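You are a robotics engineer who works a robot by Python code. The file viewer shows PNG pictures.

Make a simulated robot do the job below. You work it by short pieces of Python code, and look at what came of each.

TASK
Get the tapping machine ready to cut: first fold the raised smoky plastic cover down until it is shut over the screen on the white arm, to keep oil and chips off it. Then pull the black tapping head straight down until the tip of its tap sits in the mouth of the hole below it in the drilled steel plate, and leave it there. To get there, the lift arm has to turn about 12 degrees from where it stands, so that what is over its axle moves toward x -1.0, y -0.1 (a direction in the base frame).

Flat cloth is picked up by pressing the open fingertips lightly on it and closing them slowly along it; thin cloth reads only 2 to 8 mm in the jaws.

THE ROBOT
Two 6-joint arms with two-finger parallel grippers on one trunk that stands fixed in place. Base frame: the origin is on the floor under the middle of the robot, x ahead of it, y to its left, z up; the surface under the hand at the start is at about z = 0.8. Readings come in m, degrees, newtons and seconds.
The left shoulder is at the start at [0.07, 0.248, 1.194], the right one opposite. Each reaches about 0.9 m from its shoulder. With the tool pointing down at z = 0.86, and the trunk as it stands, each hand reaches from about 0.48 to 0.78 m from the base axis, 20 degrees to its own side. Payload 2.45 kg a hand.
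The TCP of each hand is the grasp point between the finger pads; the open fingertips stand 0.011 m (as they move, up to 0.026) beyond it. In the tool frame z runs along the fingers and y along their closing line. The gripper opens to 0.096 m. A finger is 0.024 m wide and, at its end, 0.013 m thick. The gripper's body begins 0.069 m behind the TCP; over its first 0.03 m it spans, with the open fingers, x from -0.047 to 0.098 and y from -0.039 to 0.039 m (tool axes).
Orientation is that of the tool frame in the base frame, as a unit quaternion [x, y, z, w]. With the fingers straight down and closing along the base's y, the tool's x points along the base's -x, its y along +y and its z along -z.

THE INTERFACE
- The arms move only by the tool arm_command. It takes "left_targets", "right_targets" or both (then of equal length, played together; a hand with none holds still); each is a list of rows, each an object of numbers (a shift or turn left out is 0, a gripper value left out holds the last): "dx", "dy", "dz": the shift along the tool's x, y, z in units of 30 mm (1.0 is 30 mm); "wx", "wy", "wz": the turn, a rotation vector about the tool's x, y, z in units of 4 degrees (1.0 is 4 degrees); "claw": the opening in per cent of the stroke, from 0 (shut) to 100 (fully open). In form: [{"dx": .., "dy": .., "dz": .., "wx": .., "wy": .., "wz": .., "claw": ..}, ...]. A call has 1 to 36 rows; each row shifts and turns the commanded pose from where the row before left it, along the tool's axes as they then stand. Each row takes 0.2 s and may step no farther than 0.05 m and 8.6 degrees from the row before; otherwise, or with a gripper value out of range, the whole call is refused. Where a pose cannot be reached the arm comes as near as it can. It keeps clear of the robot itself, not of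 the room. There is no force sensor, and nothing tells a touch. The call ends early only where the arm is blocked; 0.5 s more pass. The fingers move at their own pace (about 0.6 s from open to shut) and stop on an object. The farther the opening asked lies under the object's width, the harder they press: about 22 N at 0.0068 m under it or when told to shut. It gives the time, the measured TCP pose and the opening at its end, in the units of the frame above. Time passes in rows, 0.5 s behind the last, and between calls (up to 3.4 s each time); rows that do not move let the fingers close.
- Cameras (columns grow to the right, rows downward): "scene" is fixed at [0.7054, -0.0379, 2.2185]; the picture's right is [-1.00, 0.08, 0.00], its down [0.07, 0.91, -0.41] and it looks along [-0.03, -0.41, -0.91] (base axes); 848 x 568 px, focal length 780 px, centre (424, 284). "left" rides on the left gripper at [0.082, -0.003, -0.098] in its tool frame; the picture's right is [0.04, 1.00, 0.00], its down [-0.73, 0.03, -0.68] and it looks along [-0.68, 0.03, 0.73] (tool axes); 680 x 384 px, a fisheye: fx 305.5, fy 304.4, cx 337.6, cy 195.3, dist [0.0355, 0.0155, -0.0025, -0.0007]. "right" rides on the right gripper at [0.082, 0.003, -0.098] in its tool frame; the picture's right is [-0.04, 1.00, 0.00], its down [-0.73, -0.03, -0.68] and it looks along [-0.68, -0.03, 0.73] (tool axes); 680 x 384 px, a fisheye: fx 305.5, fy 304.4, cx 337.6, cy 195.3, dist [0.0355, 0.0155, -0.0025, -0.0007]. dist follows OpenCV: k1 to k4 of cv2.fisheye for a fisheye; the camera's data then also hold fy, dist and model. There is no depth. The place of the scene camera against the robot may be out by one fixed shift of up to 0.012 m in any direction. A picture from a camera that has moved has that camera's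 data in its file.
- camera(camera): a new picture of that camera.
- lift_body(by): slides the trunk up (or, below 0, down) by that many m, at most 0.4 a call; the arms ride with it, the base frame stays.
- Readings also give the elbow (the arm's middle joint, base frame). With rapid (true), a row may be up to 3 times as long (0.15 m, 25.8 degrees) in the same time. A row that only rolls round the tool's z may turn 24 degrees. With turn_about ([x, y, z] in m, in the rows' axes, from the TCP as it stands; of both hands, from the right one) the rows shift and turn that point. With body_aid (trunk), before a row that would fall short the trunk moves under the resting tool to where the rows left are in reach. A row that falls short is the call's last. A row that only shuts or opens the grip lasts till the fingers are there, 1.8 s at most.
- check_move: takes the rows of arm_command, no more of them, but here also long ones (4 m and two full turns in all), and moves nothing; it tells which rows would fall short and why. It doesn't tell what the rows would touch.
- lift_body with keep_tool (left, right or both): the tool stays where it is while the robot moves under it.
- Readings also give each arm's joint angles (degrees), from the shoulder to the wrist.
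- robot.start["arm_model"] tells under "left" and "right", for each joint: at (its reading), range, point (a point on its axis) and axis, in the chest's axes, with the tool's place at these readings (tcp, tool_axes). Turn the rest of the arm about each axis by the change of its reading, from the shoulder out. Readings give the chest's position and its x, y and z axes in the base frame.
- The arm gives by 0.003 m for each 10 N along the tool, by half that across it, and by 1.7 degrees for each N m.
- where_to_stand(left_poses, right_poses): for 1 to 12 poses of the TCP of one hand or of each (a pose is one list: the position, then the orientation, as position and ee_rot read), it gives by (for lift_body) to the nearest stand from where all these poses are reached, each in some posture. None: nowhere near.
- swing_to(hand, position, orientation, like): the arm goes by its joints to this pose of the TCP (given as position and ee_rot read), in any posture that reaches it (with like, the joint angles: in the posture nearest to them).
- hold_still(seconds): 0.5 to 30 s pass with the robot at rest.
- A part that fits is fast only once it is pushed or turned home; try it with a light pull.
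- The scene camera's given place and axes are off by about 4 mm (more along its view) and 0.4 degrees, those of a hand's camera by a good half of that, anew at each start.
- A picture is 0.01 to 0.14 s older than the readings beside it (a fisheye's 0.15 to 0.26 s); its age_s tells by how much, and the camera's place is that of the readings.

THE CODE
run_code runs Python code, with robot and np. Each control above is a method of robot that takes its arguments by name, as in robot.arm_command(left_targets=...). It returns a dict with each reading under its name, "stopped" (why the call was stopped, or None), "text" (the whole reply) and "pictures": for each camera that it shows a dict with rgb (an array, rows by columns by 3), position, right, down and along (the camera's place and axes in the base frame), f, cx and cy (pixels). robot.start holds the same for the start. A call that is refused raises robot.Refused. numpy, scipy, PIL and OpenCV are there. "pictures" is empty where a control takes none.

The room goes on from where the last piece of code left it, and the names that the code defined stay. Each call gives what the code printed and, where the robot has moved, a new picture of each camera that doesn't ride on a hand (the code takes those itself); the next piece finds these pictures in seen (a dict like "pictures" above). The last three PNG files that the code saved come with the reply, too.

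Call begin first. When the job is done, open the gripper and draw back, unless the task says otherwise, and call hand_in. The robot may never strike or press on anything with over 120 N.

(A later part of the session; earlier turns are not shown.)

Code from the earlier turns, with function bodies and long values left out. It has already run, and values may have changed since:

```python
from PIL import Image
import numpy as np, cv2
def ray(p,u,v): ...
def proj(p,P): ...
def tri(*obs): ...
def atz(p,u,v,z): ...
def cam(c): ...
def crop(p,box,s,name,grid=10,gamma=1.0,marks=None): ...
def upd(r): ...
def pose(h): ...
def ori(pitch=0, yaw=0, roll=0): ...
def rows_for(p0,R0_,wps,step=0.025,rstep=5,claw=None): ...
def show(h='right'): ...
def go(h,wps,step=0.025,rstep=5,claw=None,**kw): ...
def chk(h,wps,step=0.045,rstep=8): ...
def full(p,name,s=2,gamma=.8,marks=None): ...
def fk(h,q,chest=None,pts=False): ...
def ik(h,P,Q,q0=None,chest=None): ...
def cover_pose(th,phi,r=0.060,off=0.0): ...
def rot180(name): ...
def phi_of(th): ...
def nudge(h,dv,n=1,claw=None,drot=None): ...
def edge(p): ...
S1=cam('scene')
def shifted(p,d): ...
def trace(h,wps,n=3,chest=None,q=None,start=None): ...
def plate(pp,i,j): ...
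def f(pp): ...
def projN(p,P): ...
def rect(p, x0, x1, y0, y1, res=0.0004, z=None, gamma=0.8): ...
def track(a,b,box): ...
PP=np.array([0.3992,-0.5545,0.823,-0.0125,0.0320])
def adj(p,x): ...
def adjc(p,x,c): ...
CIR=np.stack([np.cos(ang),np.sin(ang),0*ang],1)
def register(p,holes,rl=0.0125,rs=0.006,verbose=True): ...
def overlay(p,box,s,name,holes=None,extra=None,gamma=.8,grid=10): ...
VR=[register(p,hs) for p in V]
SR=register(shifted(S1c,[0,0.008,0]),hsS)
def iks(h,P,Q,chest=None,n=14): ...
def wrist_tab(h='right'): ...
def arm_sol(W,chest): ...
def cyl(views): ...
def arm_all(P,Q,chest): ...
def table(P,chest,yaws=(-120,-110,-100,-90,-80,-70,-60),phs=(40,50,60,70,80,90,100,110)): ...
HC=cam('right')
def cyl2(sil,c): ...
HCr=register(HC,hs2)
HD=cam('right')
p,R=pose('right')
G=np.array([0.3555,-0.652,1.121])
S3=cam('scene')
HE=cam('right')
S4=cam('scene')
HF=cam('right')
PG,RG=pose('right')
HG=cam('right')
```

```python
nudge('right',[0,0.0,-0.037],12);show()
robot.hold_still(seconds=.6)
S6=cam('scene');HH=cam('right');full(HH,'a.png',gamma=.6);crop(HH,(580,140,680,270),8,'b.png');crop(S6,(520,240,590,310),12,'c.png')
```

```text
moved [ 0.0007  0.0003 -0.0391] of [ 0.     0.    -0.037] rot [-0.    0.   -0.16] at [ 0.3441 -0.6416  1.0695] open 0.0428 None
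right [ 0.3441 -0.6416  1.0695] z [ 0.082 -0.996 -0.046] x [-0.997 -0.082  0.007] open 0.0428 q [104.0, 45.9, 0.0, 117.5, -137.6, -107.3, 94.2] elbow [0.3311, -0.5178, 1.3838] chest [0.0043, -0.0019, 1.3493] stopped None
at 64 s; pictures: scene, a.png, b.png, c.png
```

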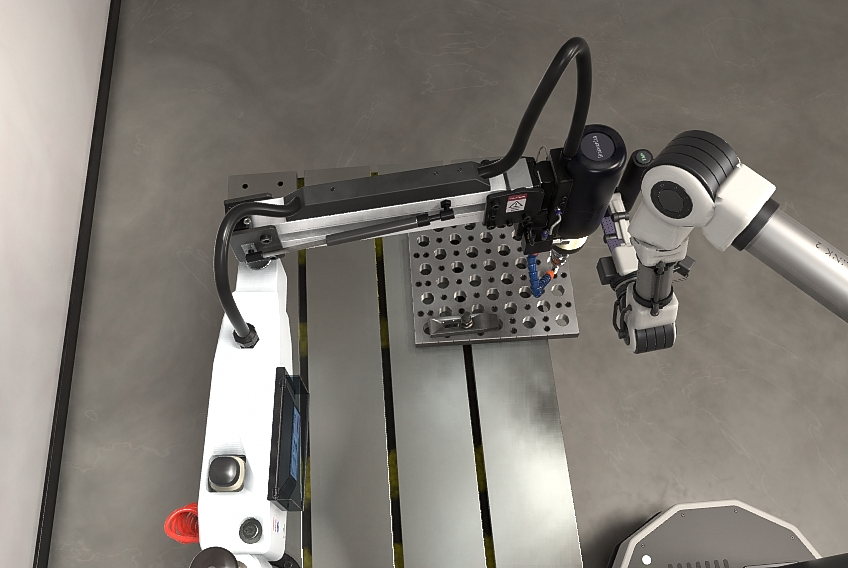

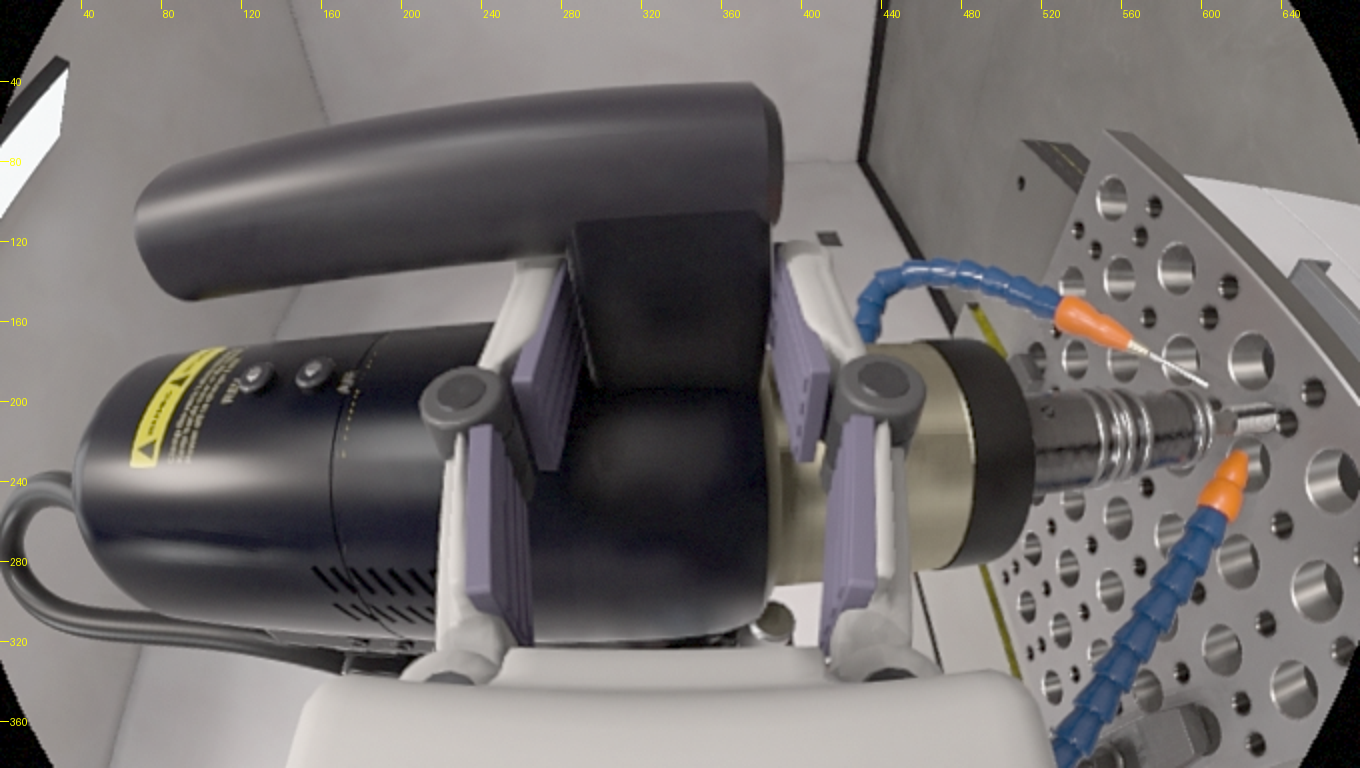

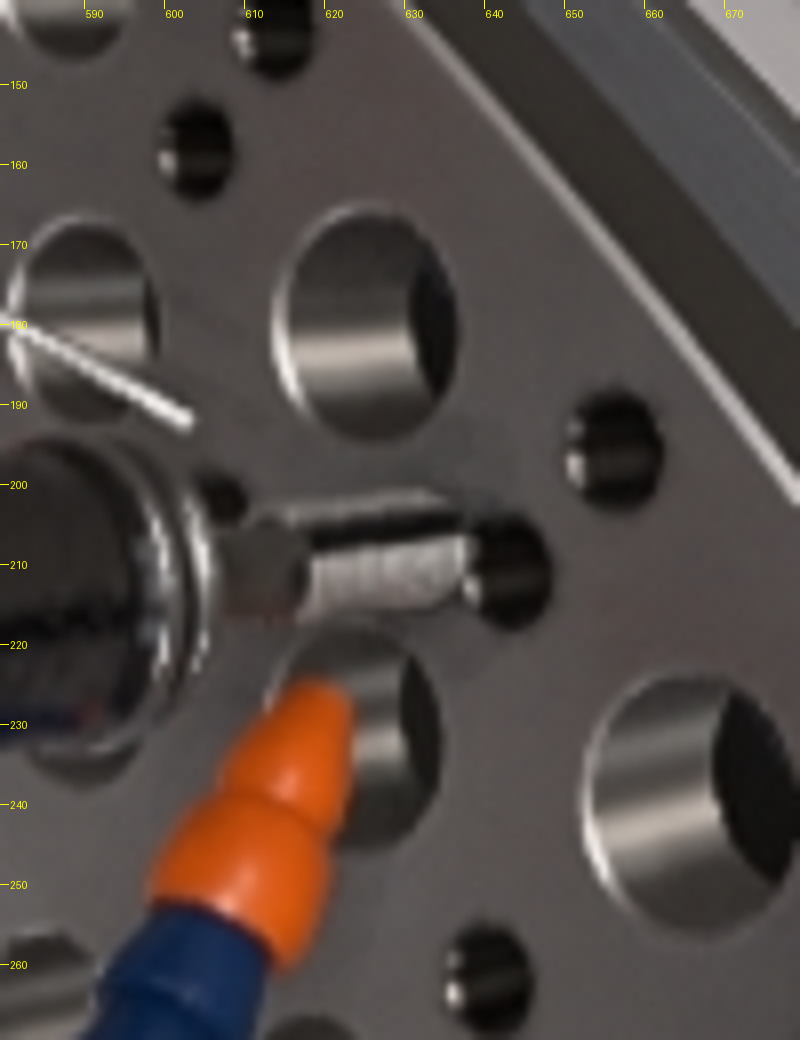

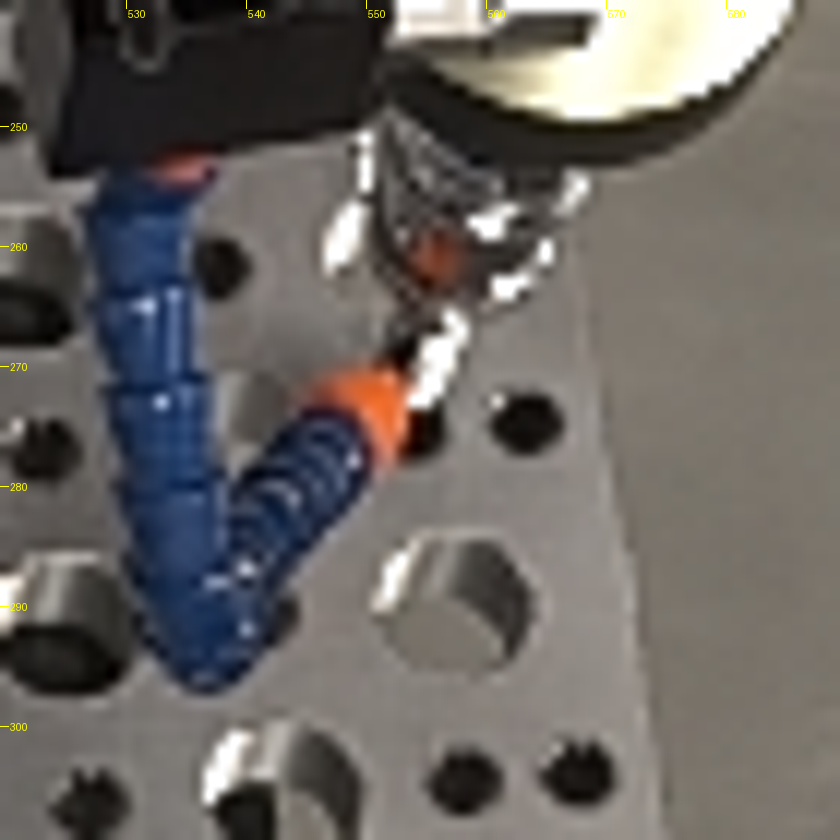

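```python
hs3=[(0,2),(1,2),(0,4),(0,6),(0,8),(1,7),(1,6),(1,1),(2,2),(2,1),(3,1),(3,2),(4,2),(2,3),(4,4),(5,3),(5,4),(4,5)]
HHr=register(HH,hs3)
hole=atz(HHr,642.8,210.8,PP[2]);print('hole by HH',hole, 'by V2',atz(VR[2],289.3,202.2,PP[2]),'V0',atz(VR[0],252,148.1,PP[2]),'HC',atz(HCr,642,157,PP[2]))
def axis_fit(ob):
    A=[];b=[]
    for p,u,v in ob:
        o,d=ray(p,u,v);n=np.array([-d[1],d[0]]);n/=np.linalg.norm(n);A.append(n);b.append(n@o[:2])
    x=np.linalg.lstsq(np.array(A),np.array(b),rcond=None)[0];return x.round(4),(np.array(A)@x-b).round(4)
print('axis before',axis_fit([(VR[0],258.5,193),(VR[1],281.5,238),(VR[2],302.7,275),(HCr,583,162.2)]))
for u,v in [(622,209.3),(630,208.3)]:
    o,d=ray(HHr,u,v);n=np.array([-d[1],d[0]]);n/=np.linalg.norm(n);print('lateral: hole minus axis',n.round(2),n@(hole[:2]-o[:2]))
dz=pose('right')[0][2]-PG[2];print('dz',dz)
for n,box,z in [('motor top',(578,106,614,138),1.319),('label',(498,170,524,194),1.225),('block',(520,212,552,236),1.11)]:
    A=S1;B=S6
    a=cv2.cvtColor(A['rgb'],cv2.COLOR_RGB2GRAY).astype(np.float32);b=cv2.cvtColor(B['rgb'],cv2.COLOR_RGB2GRAY).astype(np.float32)
    d,mx=track(A,B,box);c=np.array([(box[0]+box[2])/2,(box[1]+box[3])/2])
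    print(n,d,mx,(atz(SR,*(c+d),z+dz)-atz(SR,*c,z)).round(4))
def tapm(x,y,z):
    return np.vstack([np.array([x,y,z])+.0043*CIR[::2],np.array([x,y,z+.005])+.006*CIR[::2],np.array([x,y,z+.03])+.006*CIR[::2],np.array([x,y,PP[2]])+.006*CIR[::4]])
overlay(HHr,(590,170,670,250),12,'a.png',extra=tapm(0.4136+(pose('right')[0]-PG)[0],-0.6615+(pose('right')[0]-PG)[1],0.886+dz))
```

```text
reg [-0.45 -1.86  5.13 -0.45  0.5  -0.08] -0.4959
hole by HH [ 0.40157842 -0.65124461  0.823     ] by V2 [ 0.39888198 -0.65102199  0.823     ] V0 [ 0.39843049 -0.650017    0.823     ] HC [ 0.40139087 -0.65110462  0.823     ]
axis before (array([ 0.414 , -0.6579]), array([ 0.001 , -0.0009, -0.0001,  0.0001]))
lateral: hole minus axis [0.58 0.81] 0.0032113204177646707
lateral: hole minus axis [0.59 0.81] 0.0032896632122995347
dz -0.051200000000000134
motor top [ 1.75  24.125] 0.81 [-0.0112  0.0053 -0.0512]
label [ 4.75  20.375] 0.873 [-0.0112  0.005  -0.0512]
block [ 3.5 17. ] 0.8 [-0.0112  0.0042 -0.0512]
at 64 s; pictures: a.png
```

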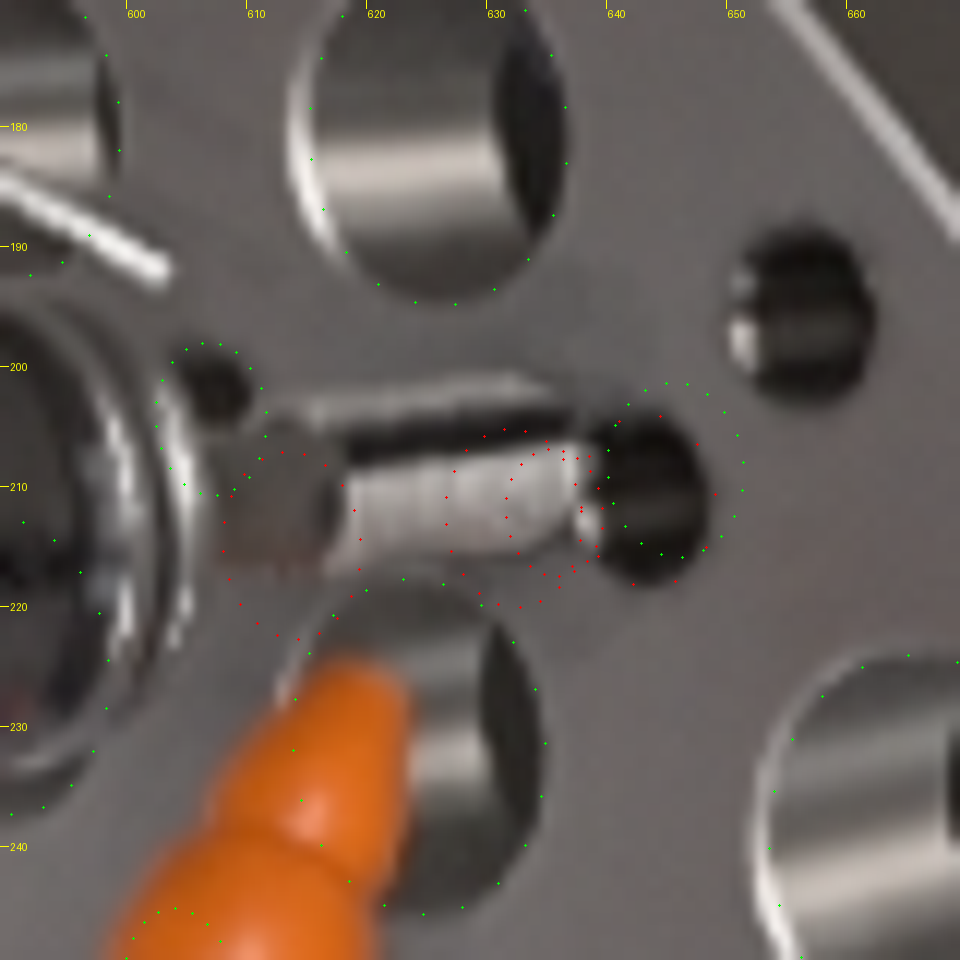

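```python
nudge('right',[0.0012,0.0028,-0.006],4)
robot.hold_still(seconds=.6)
S7=cam('scene');HI=cam('right');crop(HI,(590,170,670,250),12,'a.png');crop(S7,(535,255,575,295),22,'b.png',gamma=.8,grid=5)
```

```text
moved [ 0.0016  0.0022 -0.0043] of [ 0.0012  0.0028 -0.006 ] rot [-0.08 -0.   -0.16] at [ 0.3457 -0.6394  1.0652] open 0.0428 None
at 66 s; pictures: scene, a.png, b.png
```

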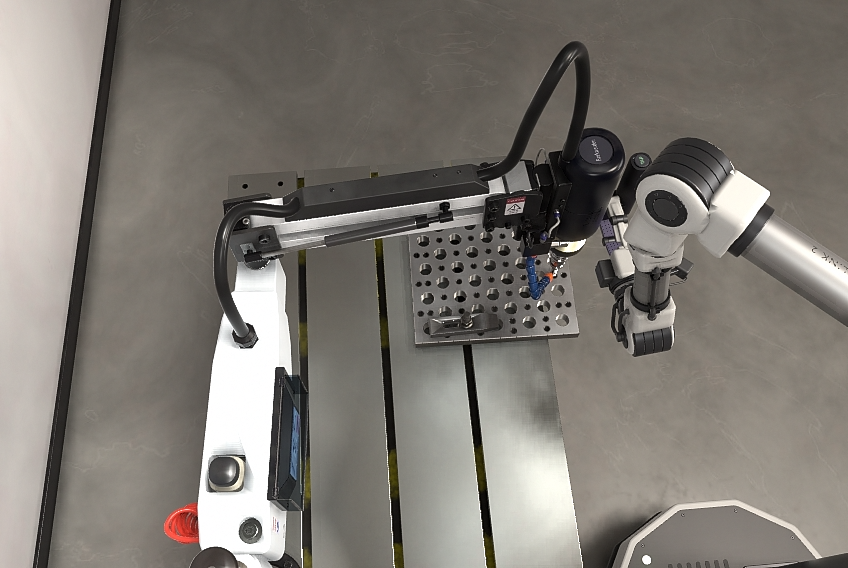

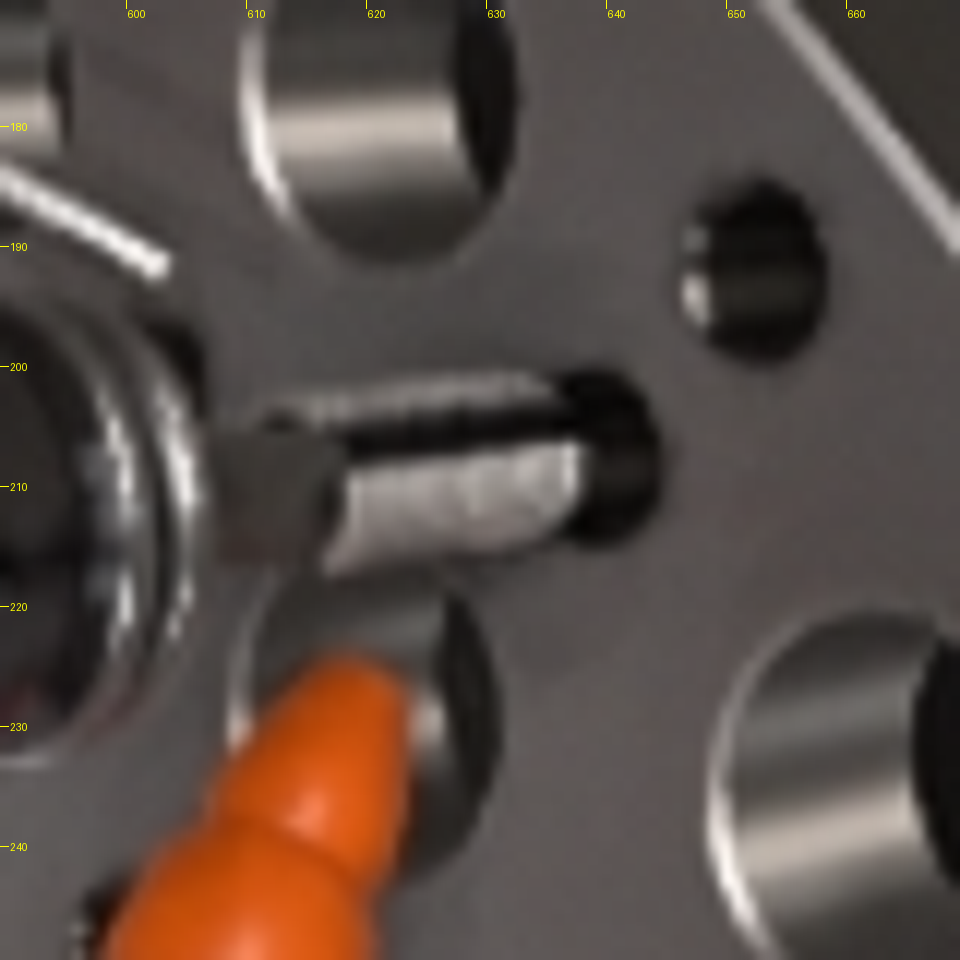

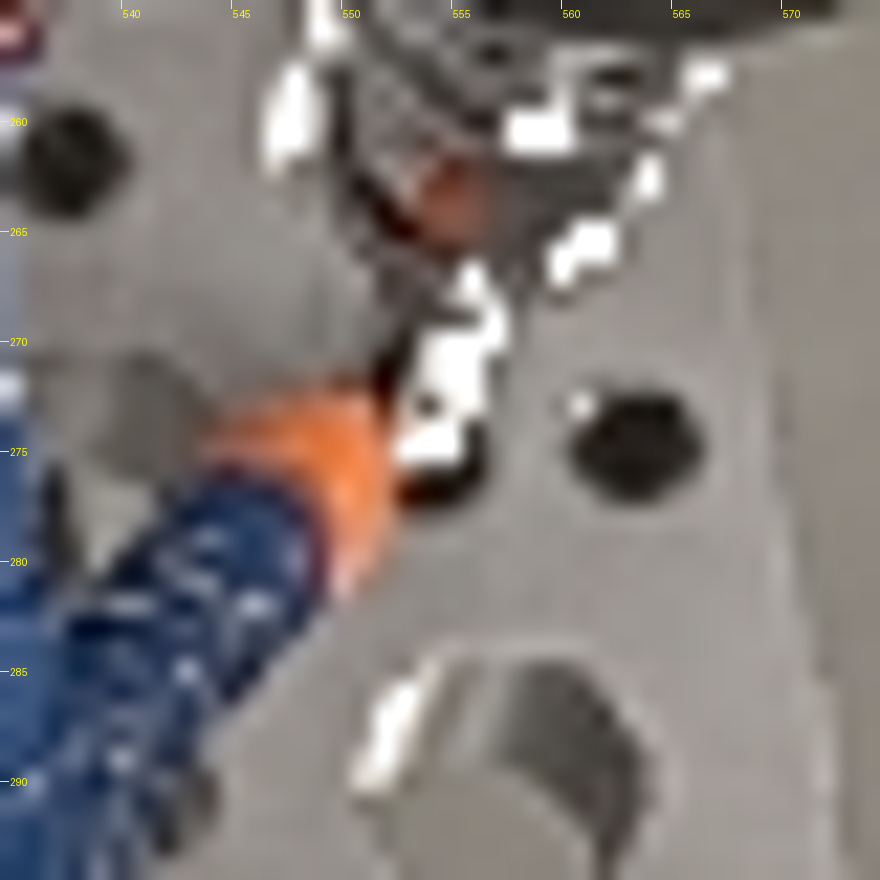

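```python
HIr=register(HI,hs3)
def vedge(p,u,v0,w=4,hw=2):
    a=p['rgb'].astype(float)[v0-w-1:v0+w+2,u-hw:u+hw+1].mean(1)
    g=np.linalg.norm(a[2:]-a[:-2],axis=1);i=int(np.argmax(g[1:-1]))+1
    return v0-w+i+0.5*(g[i-1]-g[i+1])/(g[i-1]-2*g[i]+g[i+1])
def rng_cyl(p,u,v0,v1,R=None,c=None):
    a,b=vedge(p,u,v0),vedge(p,u,v1);o,d0=ray(p,u,a);_,d1=ray(p,u,b)
    t0,t1=np.arctan2(d0[1],d0[0]),np.arctan2(d1[1],d1[0]);h=abs(t1-t0)/2;m=(t0+t1)/2
    if R is None: return round(a,1),round(b,1),round(np.linalg.norm(np.array(c)-o[:2])*np.sin(h),5)
    return round(a,1),round(b,1),(o[:2]+R/np.sin(h)*np.array([np.cos(m),np.sin(m)])).round(4)
HDr=register(HD,[(0,4),(0,6),(0,8),(1,7),(1,6),(1,5),(1,3),(1,2),(2,2),(2,1),(3,1),(3,2),(4,2),(2,3),(5,3),(5,4),(4,5)])
c_=(0.414,-0.6579)
print('R brass',rng_cyl(HCr,390,124,217,c=c_),rng_cyl(HDr,390,153,261,c=c_))
print('R chuck',rng_cyl(HCr,486,146,185,c=c_),rng_cyl(HDr,508,175,220,c=c_))
for p in (HHr,HIr):
    print('brass',rng_cyl(p,395,176,291,R=0.035) ,rng_cyl(p,460,170,284,R=0.035),rng_cyl(p,478,169,282,R=0.035))
print('hole',atz(HHr,642.8,210.8,PP[2]),atz(HIr,638.7,207.5,PP[2]))
crop(HI,(370,150,660,310),4.5,'a.png',gamma=.7);crop(HD,(370,130,660,290),4.5,'b.png',gamma=.7)
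```

```text
reg [ 0.89 -2.71  3.9  -0.5   0.48  0.02] -0.4925
reg [ 0.22 -1.72  5.21 -0.43  0.66 -0.05] -0.5127
R brass (np.float64(123.9), np.float64(217.4), np.float64(0.03486)) (np.float64(151.9), np.float64(261.2), np.float64(0.03454))
R chuck (np.float64(145.1), np.float64(188.2), np.float64(0.01726)) (np.float64(173.9), np.float64(220.1), np.float64(0.01611))
brass (np.float64(178.4), np.float64(292.2), array([ 0.4106, -0.6568])) (np.float64(169.1), np.float64(284.6), array([ 0.4012, -0.6532])) (np.float64(168.7), np.float64(283.3), array([ 0.4003, -0.6523]))
brass (np.float64(172.7), np.float64(291.7), array([ 0.4046, -0.651 ])) (np.float64(168.8), np.float64(284.4), array([ 0.4029, -0.6507])) (np.float64(168.3), np.float64(282.8), array([ 0.4019, -0.6499]))
hole [ 0.40157842 -0.65124461  0.823     ] [ 0.40189728 -0.65145819  0.823     ]
at 66 s; pictures: a.png, b.png
```

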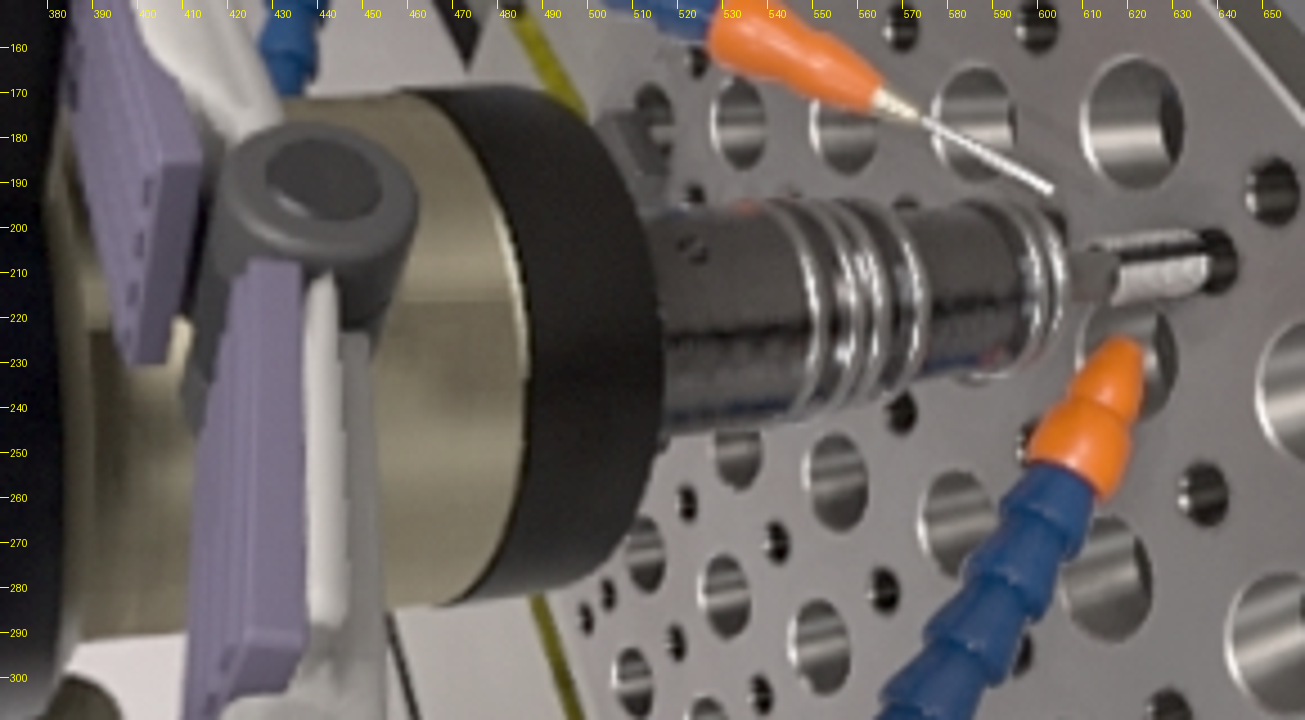

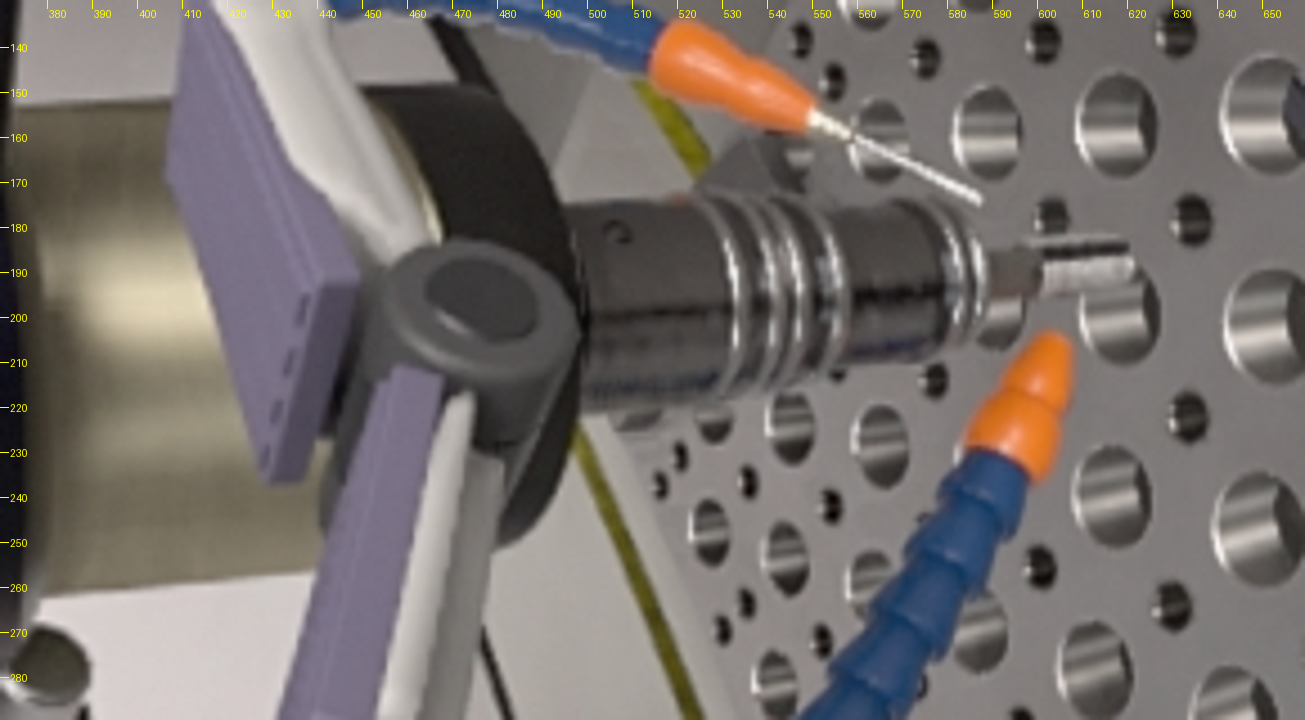

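```python
def look(tag=''):
    robot.hold_still(seconds=.5)
    S=cam('scene');Hh=cam('right');crop(Hh,(600,180,665,235),14,'a.png',grid=5);crop(S,(535,255,575,295),22,'b.png',gamma=.8,grid=5)
    return S,Hh
nudge('right',[-0.0015,0.0005,-0.0035],3)
S8,HJ=look()
```

```text
moved [ 0.      0.0019 -0.0018] of [-0.0015  0.0005 -0.0035] rot [ 0.09 -0.17  0.49] at [ 0.3457 -0.6375  1.0634] open 0.0428 None
at 67 s; pictures: scene, a.png, b.png
```

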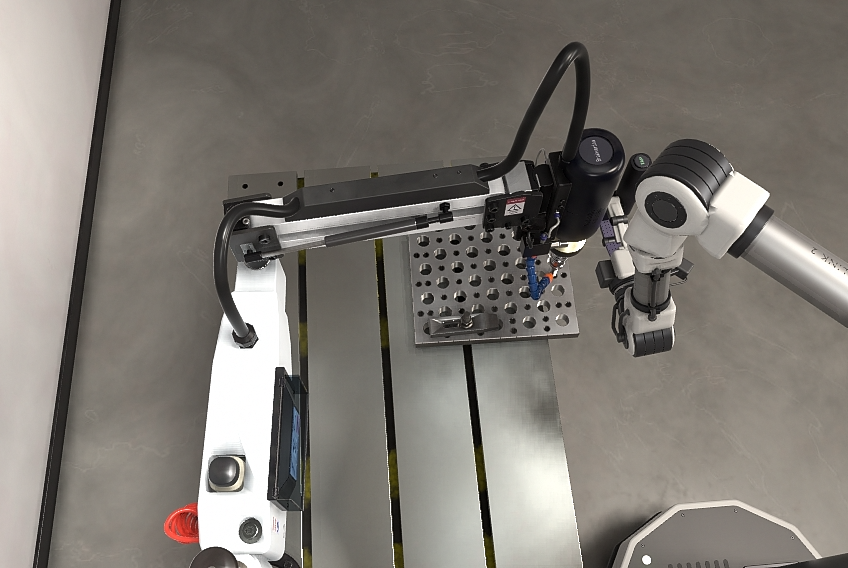

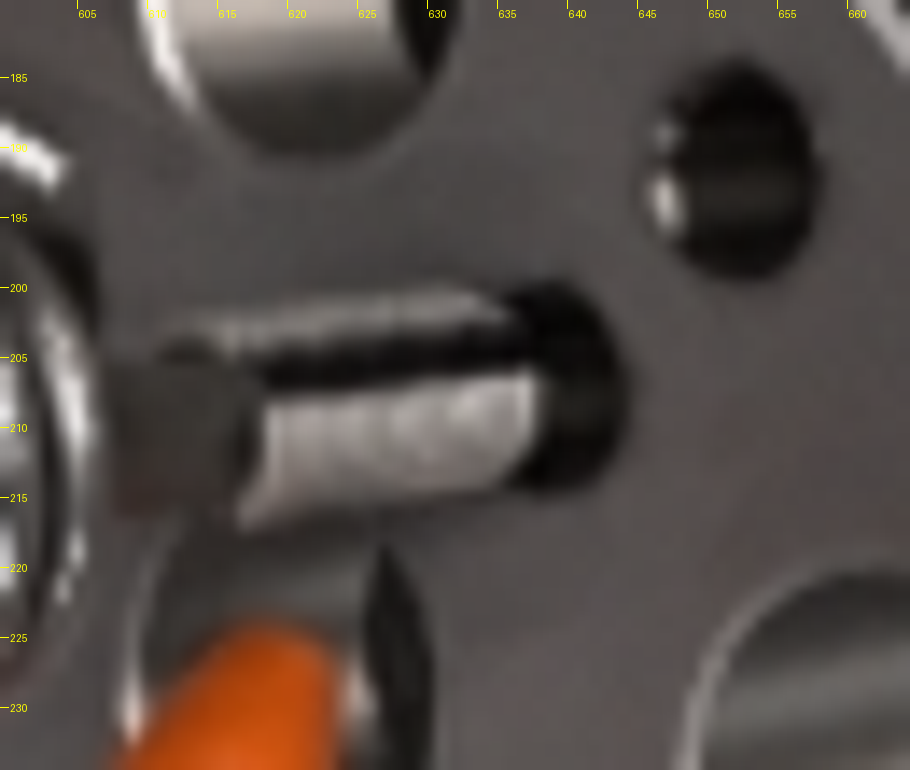

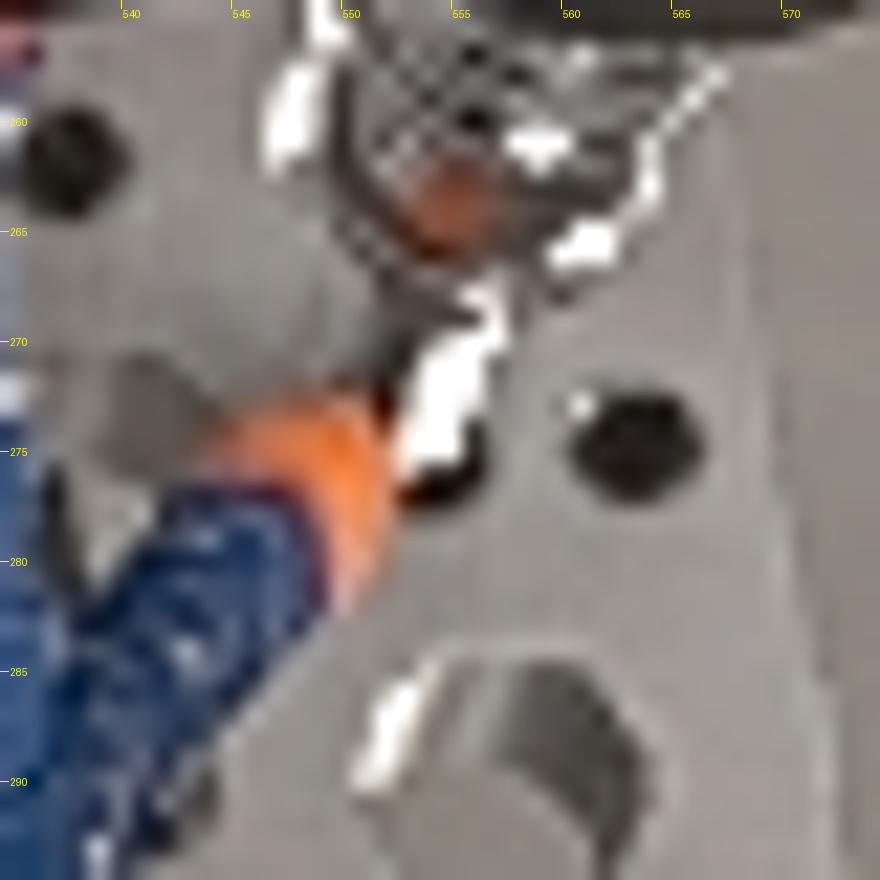

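```python
HJr=register(HJ,hs3)
def z_at(p,u,v,c,r):
    o,d=ray(p,u,v);t=(np.linalg.norm(np.array(c)-o[:2])-r)/np.linalg.norm(d[:2]);return round(o[2]+t*d[2],4)
def uedge(p,v,u0,w=3,hw=1):
    a=p['rgb'].astype(float)[v-hw:v+hw+1,u0-w-1:u0+w+2].mean(0)
    g=np.linalg.norm(a[2:]-a[:-2],axis=1);i=int(np.argmax(g[1:-1]))+1
    return u0-w+i+0.5*(g[i-1]-g[i+1])/(g[i-1]-2*g[i]+g[i+1])
for n,p,c,(u,v),(ub,vb) in [('HC',HCr,c_,(594,163),(474,168)),('HD',HDr,c_,(621,189),(497,205)),('HH',HHr,None,(637,209),(517,225)),('HI',HIr,None,(637,209),(517,225)),('HJ',HJr,None,(637,209),(517,225))]:
    if c is None: c=(rng_cyl(p,460,170,284,R=0.035)[2]+rng_cyl(p,478,169,282,R=0.035)[2])/2
    ue=uedge(p,v,u);print(n,np.array(p['position']).round(4),np.round(c,4),round(ue,2),'tip z',z_at(p,ue,v,c,.0043))
for a,b in[(S6,S7),(S7,S8)]:
    print([track(a,b,bx) for bx in[(582,132,612,162),(505,195,527,215),(436,198,456,222),(254,228,280,252)]])
```

```text
reg [ 0.01 -2.88  4.32 -0.35  0.56 -0.02] -0.4936
HC [ 0.26   -0.4925  1.1309] [ 0.414  -0.6579] 594.12 tip z 0.89
HD [ 0.268  -0.5333  1.1314] [ 0.414  -0.6579] 621.66 tip z 0.8901
HH [ 0.2565 -0.5506  1.0772] [ 0.4008 -0.6527] 638.12 tip z 0.8356
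HI [ 0.2582 -0.548   1.0716] [ 0.4024 -0.6503] 637.96 tip z 0.8307
HJ [ 0.2576 -0.5482  1.0705] [ 0.4024 -0.6501] 637.91 tip z 0.8301
[(array([-1.5,  3. ]), 0.734), (array([-1.5  ,  2.875]), 0.935), (array([-1.125,  2.125]), 0.986), (array([-1.25,  0.  ]), 0.945)]
[(array([0.  , 0.75]), 0.775), (array([0.125, 0.375]), 0.919), (array([0.125, 0.25 ]), 0.977), (array([0., 0.]), 0.989)]
at 67 s; pictures: none, as the robot has not moved
```

```python
nudge('right',[-0.0025,0.0010,0],3)
S9,HK=look()
print([track(S8,S9,bx) for bx in[(582,132,612,162),(505,195,527,215),(436,198,456,222),(254,228,280,252)]])
```

```text
moved [-0.0014  0.      0.0004] of [-0.0025  0.001   0.    ] rot [-0.32 -0.1   0.24] at [ 0.3443 -0.6375  1.0638] open 0.0422 None
[(array([0.875, 1.   ]), 0.916), (array([0.875, 0.625]), 0.912), (array([0.875, 0.375]), 0.965), (array([0.625, 0.   ]), 0.958)]
at 69 s; pictures: scene, a.png, b.png
```

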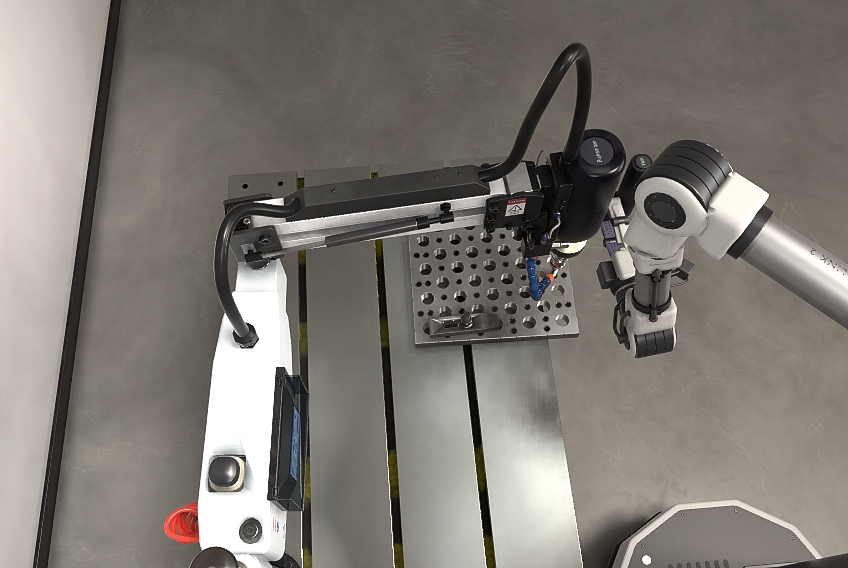

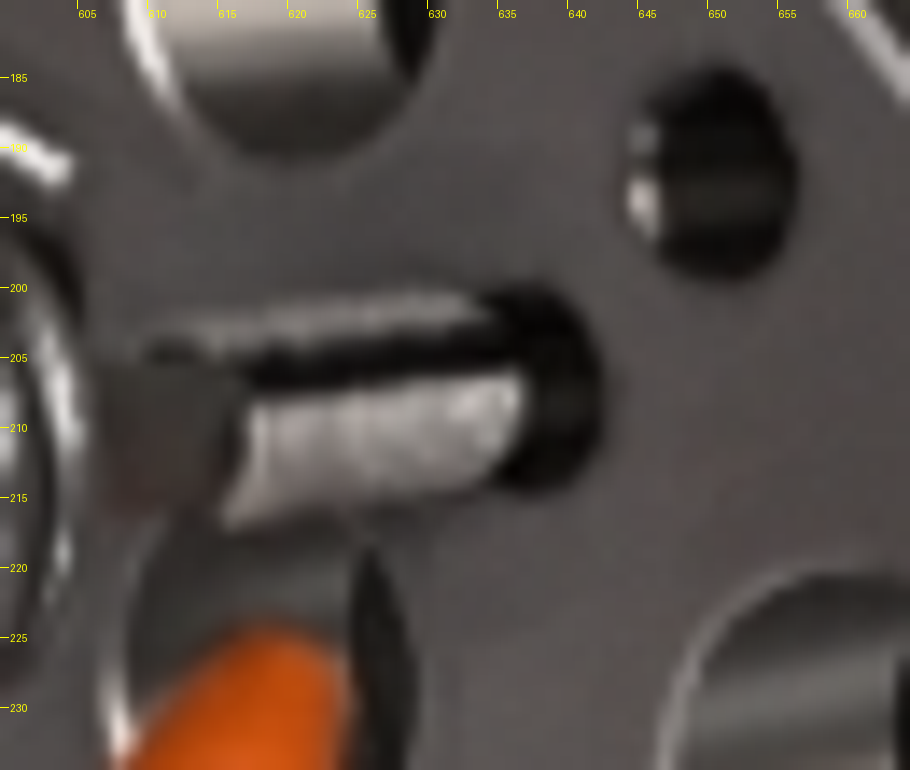

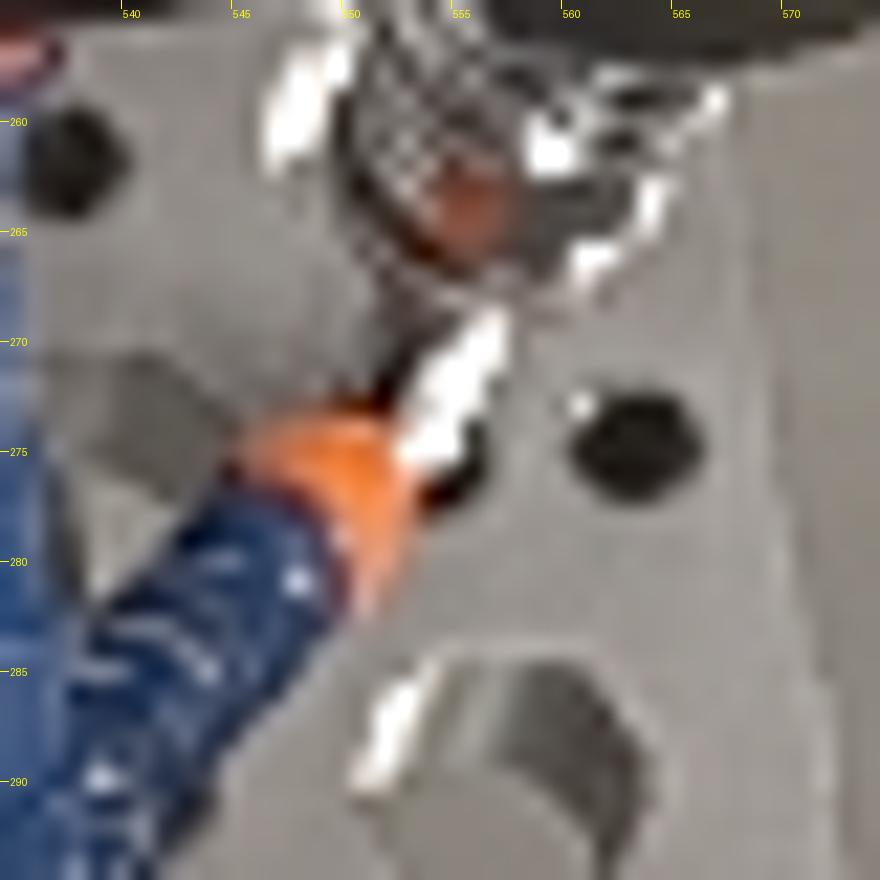

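```python
feat={'buttons':(115,175,170,200),'bracket':(282,100,300,125),'ring':(478,175,500,215),'screw':(518,198,532,212),'rings':(545,205,576,235),'lowring':(596,203,608,222),'tap':(614,203,632,213),'needle':(545,160,572,178),'nozzle':(602,238,620,256),'hole':(644,182,654,202),'bighole':(610,160,634,190),'wall':(405,108,428,130)}
def trk(a,b,box,m=7):
    A=cv2.cvtColor(a['rgb'],cv2.COLOR_RGB2GRAY).astype(np.float32);B=cv2.cvtColor(b['rgb'],cv2.COLOR_RGB2GRAY).astype(np.float32)
    T=A[box[1]:box[3],box[0]:box[2]];I=B[box[1]-m:box[3]+m,box[0]-m:box[2]+m]
    T=cv2.resize(T,None,fx=10,fy=10,interpolation=cv2.INTER_CUBIC);I=cv2.resize(I,None,fx=10,fy=10,interpolation=cv2.INTER_CUBIC)
    r=cv2.matchTemplate(I,T,cv2.TM_CCOEFF_NORMED);_,mx,_,l=cv2.minMaxLoc(r)
    return (np.array(l)/10-m).round(1)
for n,b in feat.items(): print('%8s'%n,[tuple(map(float,trk(HI,p,b))) for p in (HG,HH,HJ,HK)])
W=np.vstack([p['rgb'][180:260,480:670] for p in (HI,HK)]);W=(255*(W/255.)**.75).astype(np.uint8)
Image.fromarray(W).resize((W.shape[1]*7,W.shape[0]*7),Image.BICUBIC).save('a.png')
```

```text
buttons [(0.0, 0.1), (-0.1, 0.1), (0.3, -0.1), (0.7, -0.6)]
 bracket [(0.0, -0.1), (0.0, -0.1), (-0.1, 0.1), (-0.2, 0.2)]
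    ring [(0.1, 0.0), (0.0, 0.0), (0.0, 0.0), (-0.2, -0.1)]
   screw [(0.2, 0.1), (0.1, 0.3), (0.1, -0.1), (0.1, -0.1)]
   rings [(0.2, 0.2), (0.1, 0.3), (0.0, -0.2), (0.0, -0.2)]
 lowring [(0.1, -0.1), (0.1, 0.3), (0.0, -0.4), (-0.7, -0.5)]
     tap [(0.0, 0.1), (0.0, 0.2), (0.0, -0.3), (-1.1, -0.2)]
  needle [(-0.1, 0.2), (3.4, 2.2), (-0.2, -0.7), (-0.6, -1.2)]
  nozzle [(0.6, 0.3), (0.2, 0.3), (0.1, -0.1), (0.0, 0.3)]
    hole [(0.0, 2.6), (3.9, 3.6), (-0.4, -0.4), (-2.0, -0.2)]
 bighole [(-3.3, 0.9), (3.9, 3.3), (-0.4, -0.5), (-1.5, -0.4)]
    wall [(5.2, -0.7), (0.4, 0.0), (0.5, -1.1), (1.3, -1.9)]
at 69 s; pictures: a.png
```

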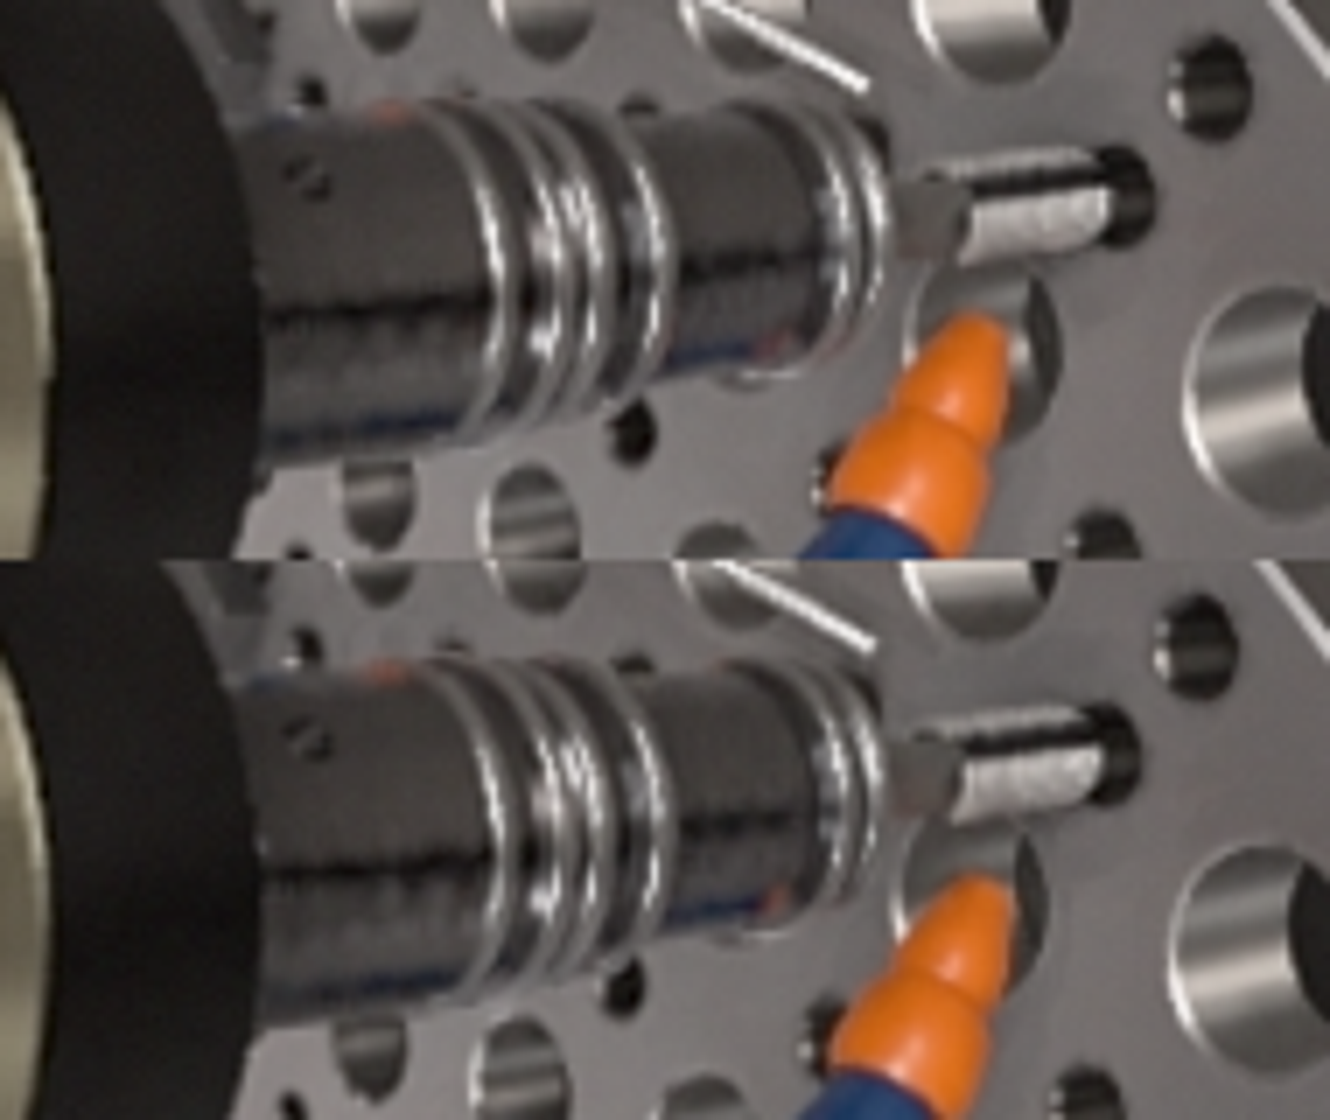

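```python
def rel(p):
    print({n:tuple(map(float,trk(HI,p,feat[n]))) for n in('rings','lowring','tap','nozzle','hole','bighole')})
nudge('right',[0,0,0.004],3)
S10,HL=look();rel(HL)
print([track(S9,S10,bx) for bx in[(582,132,612,162),(505,195,527,215),(436,198,456,222),(254,228,280,252)]])
```

```text
moved [-0.0009  0.0023  0.0009] of [0.    0.    0.004] rot [-0.09  0.08 -0.24] at [ 0.3434 -0.6352  1.0647] open 0.0422 None
{'rings': (-0.2, 0.2), 'lowring': (-1.0, 0.2), 'tap': (-1.7, 0.4), 'nozzle': (-0.2, 0.4), 'hole': (-4.2, 2.4), 'bighole': (-3.5, 2.1)}
[(array([1.625, 0.   ]), 0.819), (array([ 1.625, -0.125]), 0.925), (array([ 1.75 , -0.125]), 0.975), (array([1.75, 0.  ]), 0.954)]
at 70 s; pictures: scene, a.png, b.png
```

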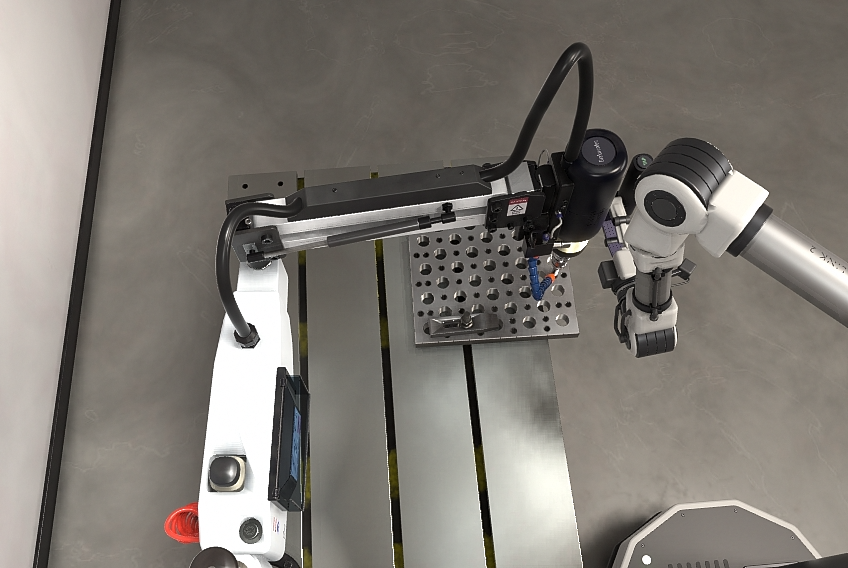

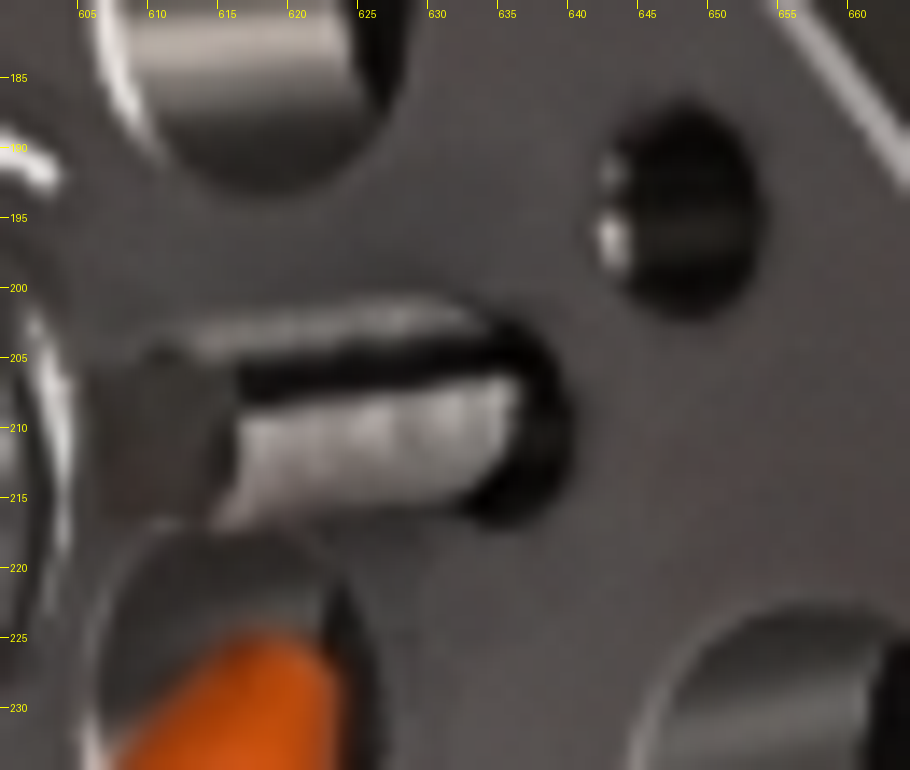

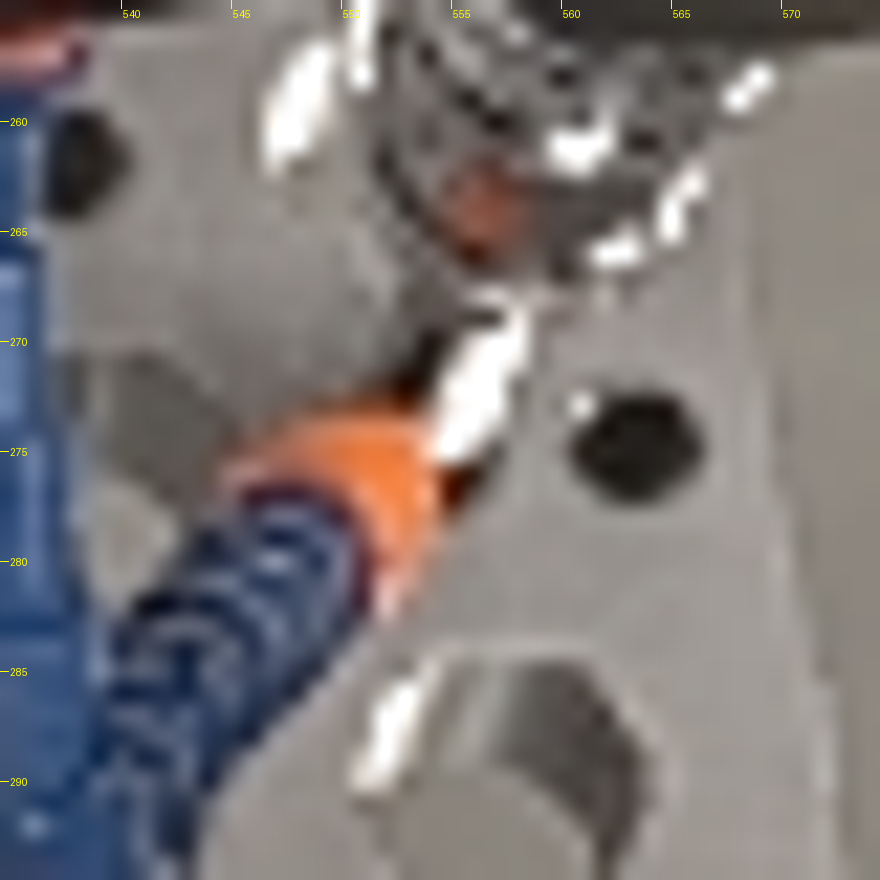

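```python
nudge('right',[0,0,0.005],3)
S11,HM=look();rel(HM)
BX=[(582,132,612,162),(505,195,527,215),(436,198,456,222),(254,228,280,252)]
print([track(S10,S11,bx) for bx in BX])
```

```text
moved [-0.001  -0.0036  0.0049] of [0.    0.    0.005] rot [ 0.4   0.18 -0.16] at [ 0.3424 -0.6388  1.0696] open 0.0428 None
{'rings': (-0.6, -0.2), 'lowring': (-1.4, 0.0), 'tap': (-1.9, -0.2), 'nozzle': (-0.6, -0.1), 'hole': (-0.4, 2.0), 'bighole': (0.2, 1.9)}
[(array([ 0.25, -3.75]), 0.745), (array([ 0., -2.]), 0.978), (array([-0.25, -1.75]), 0.965), (array([-0.125,  0.   ]), 0.946)]
at 72 s; pictures: scene, a.png, b.png
```

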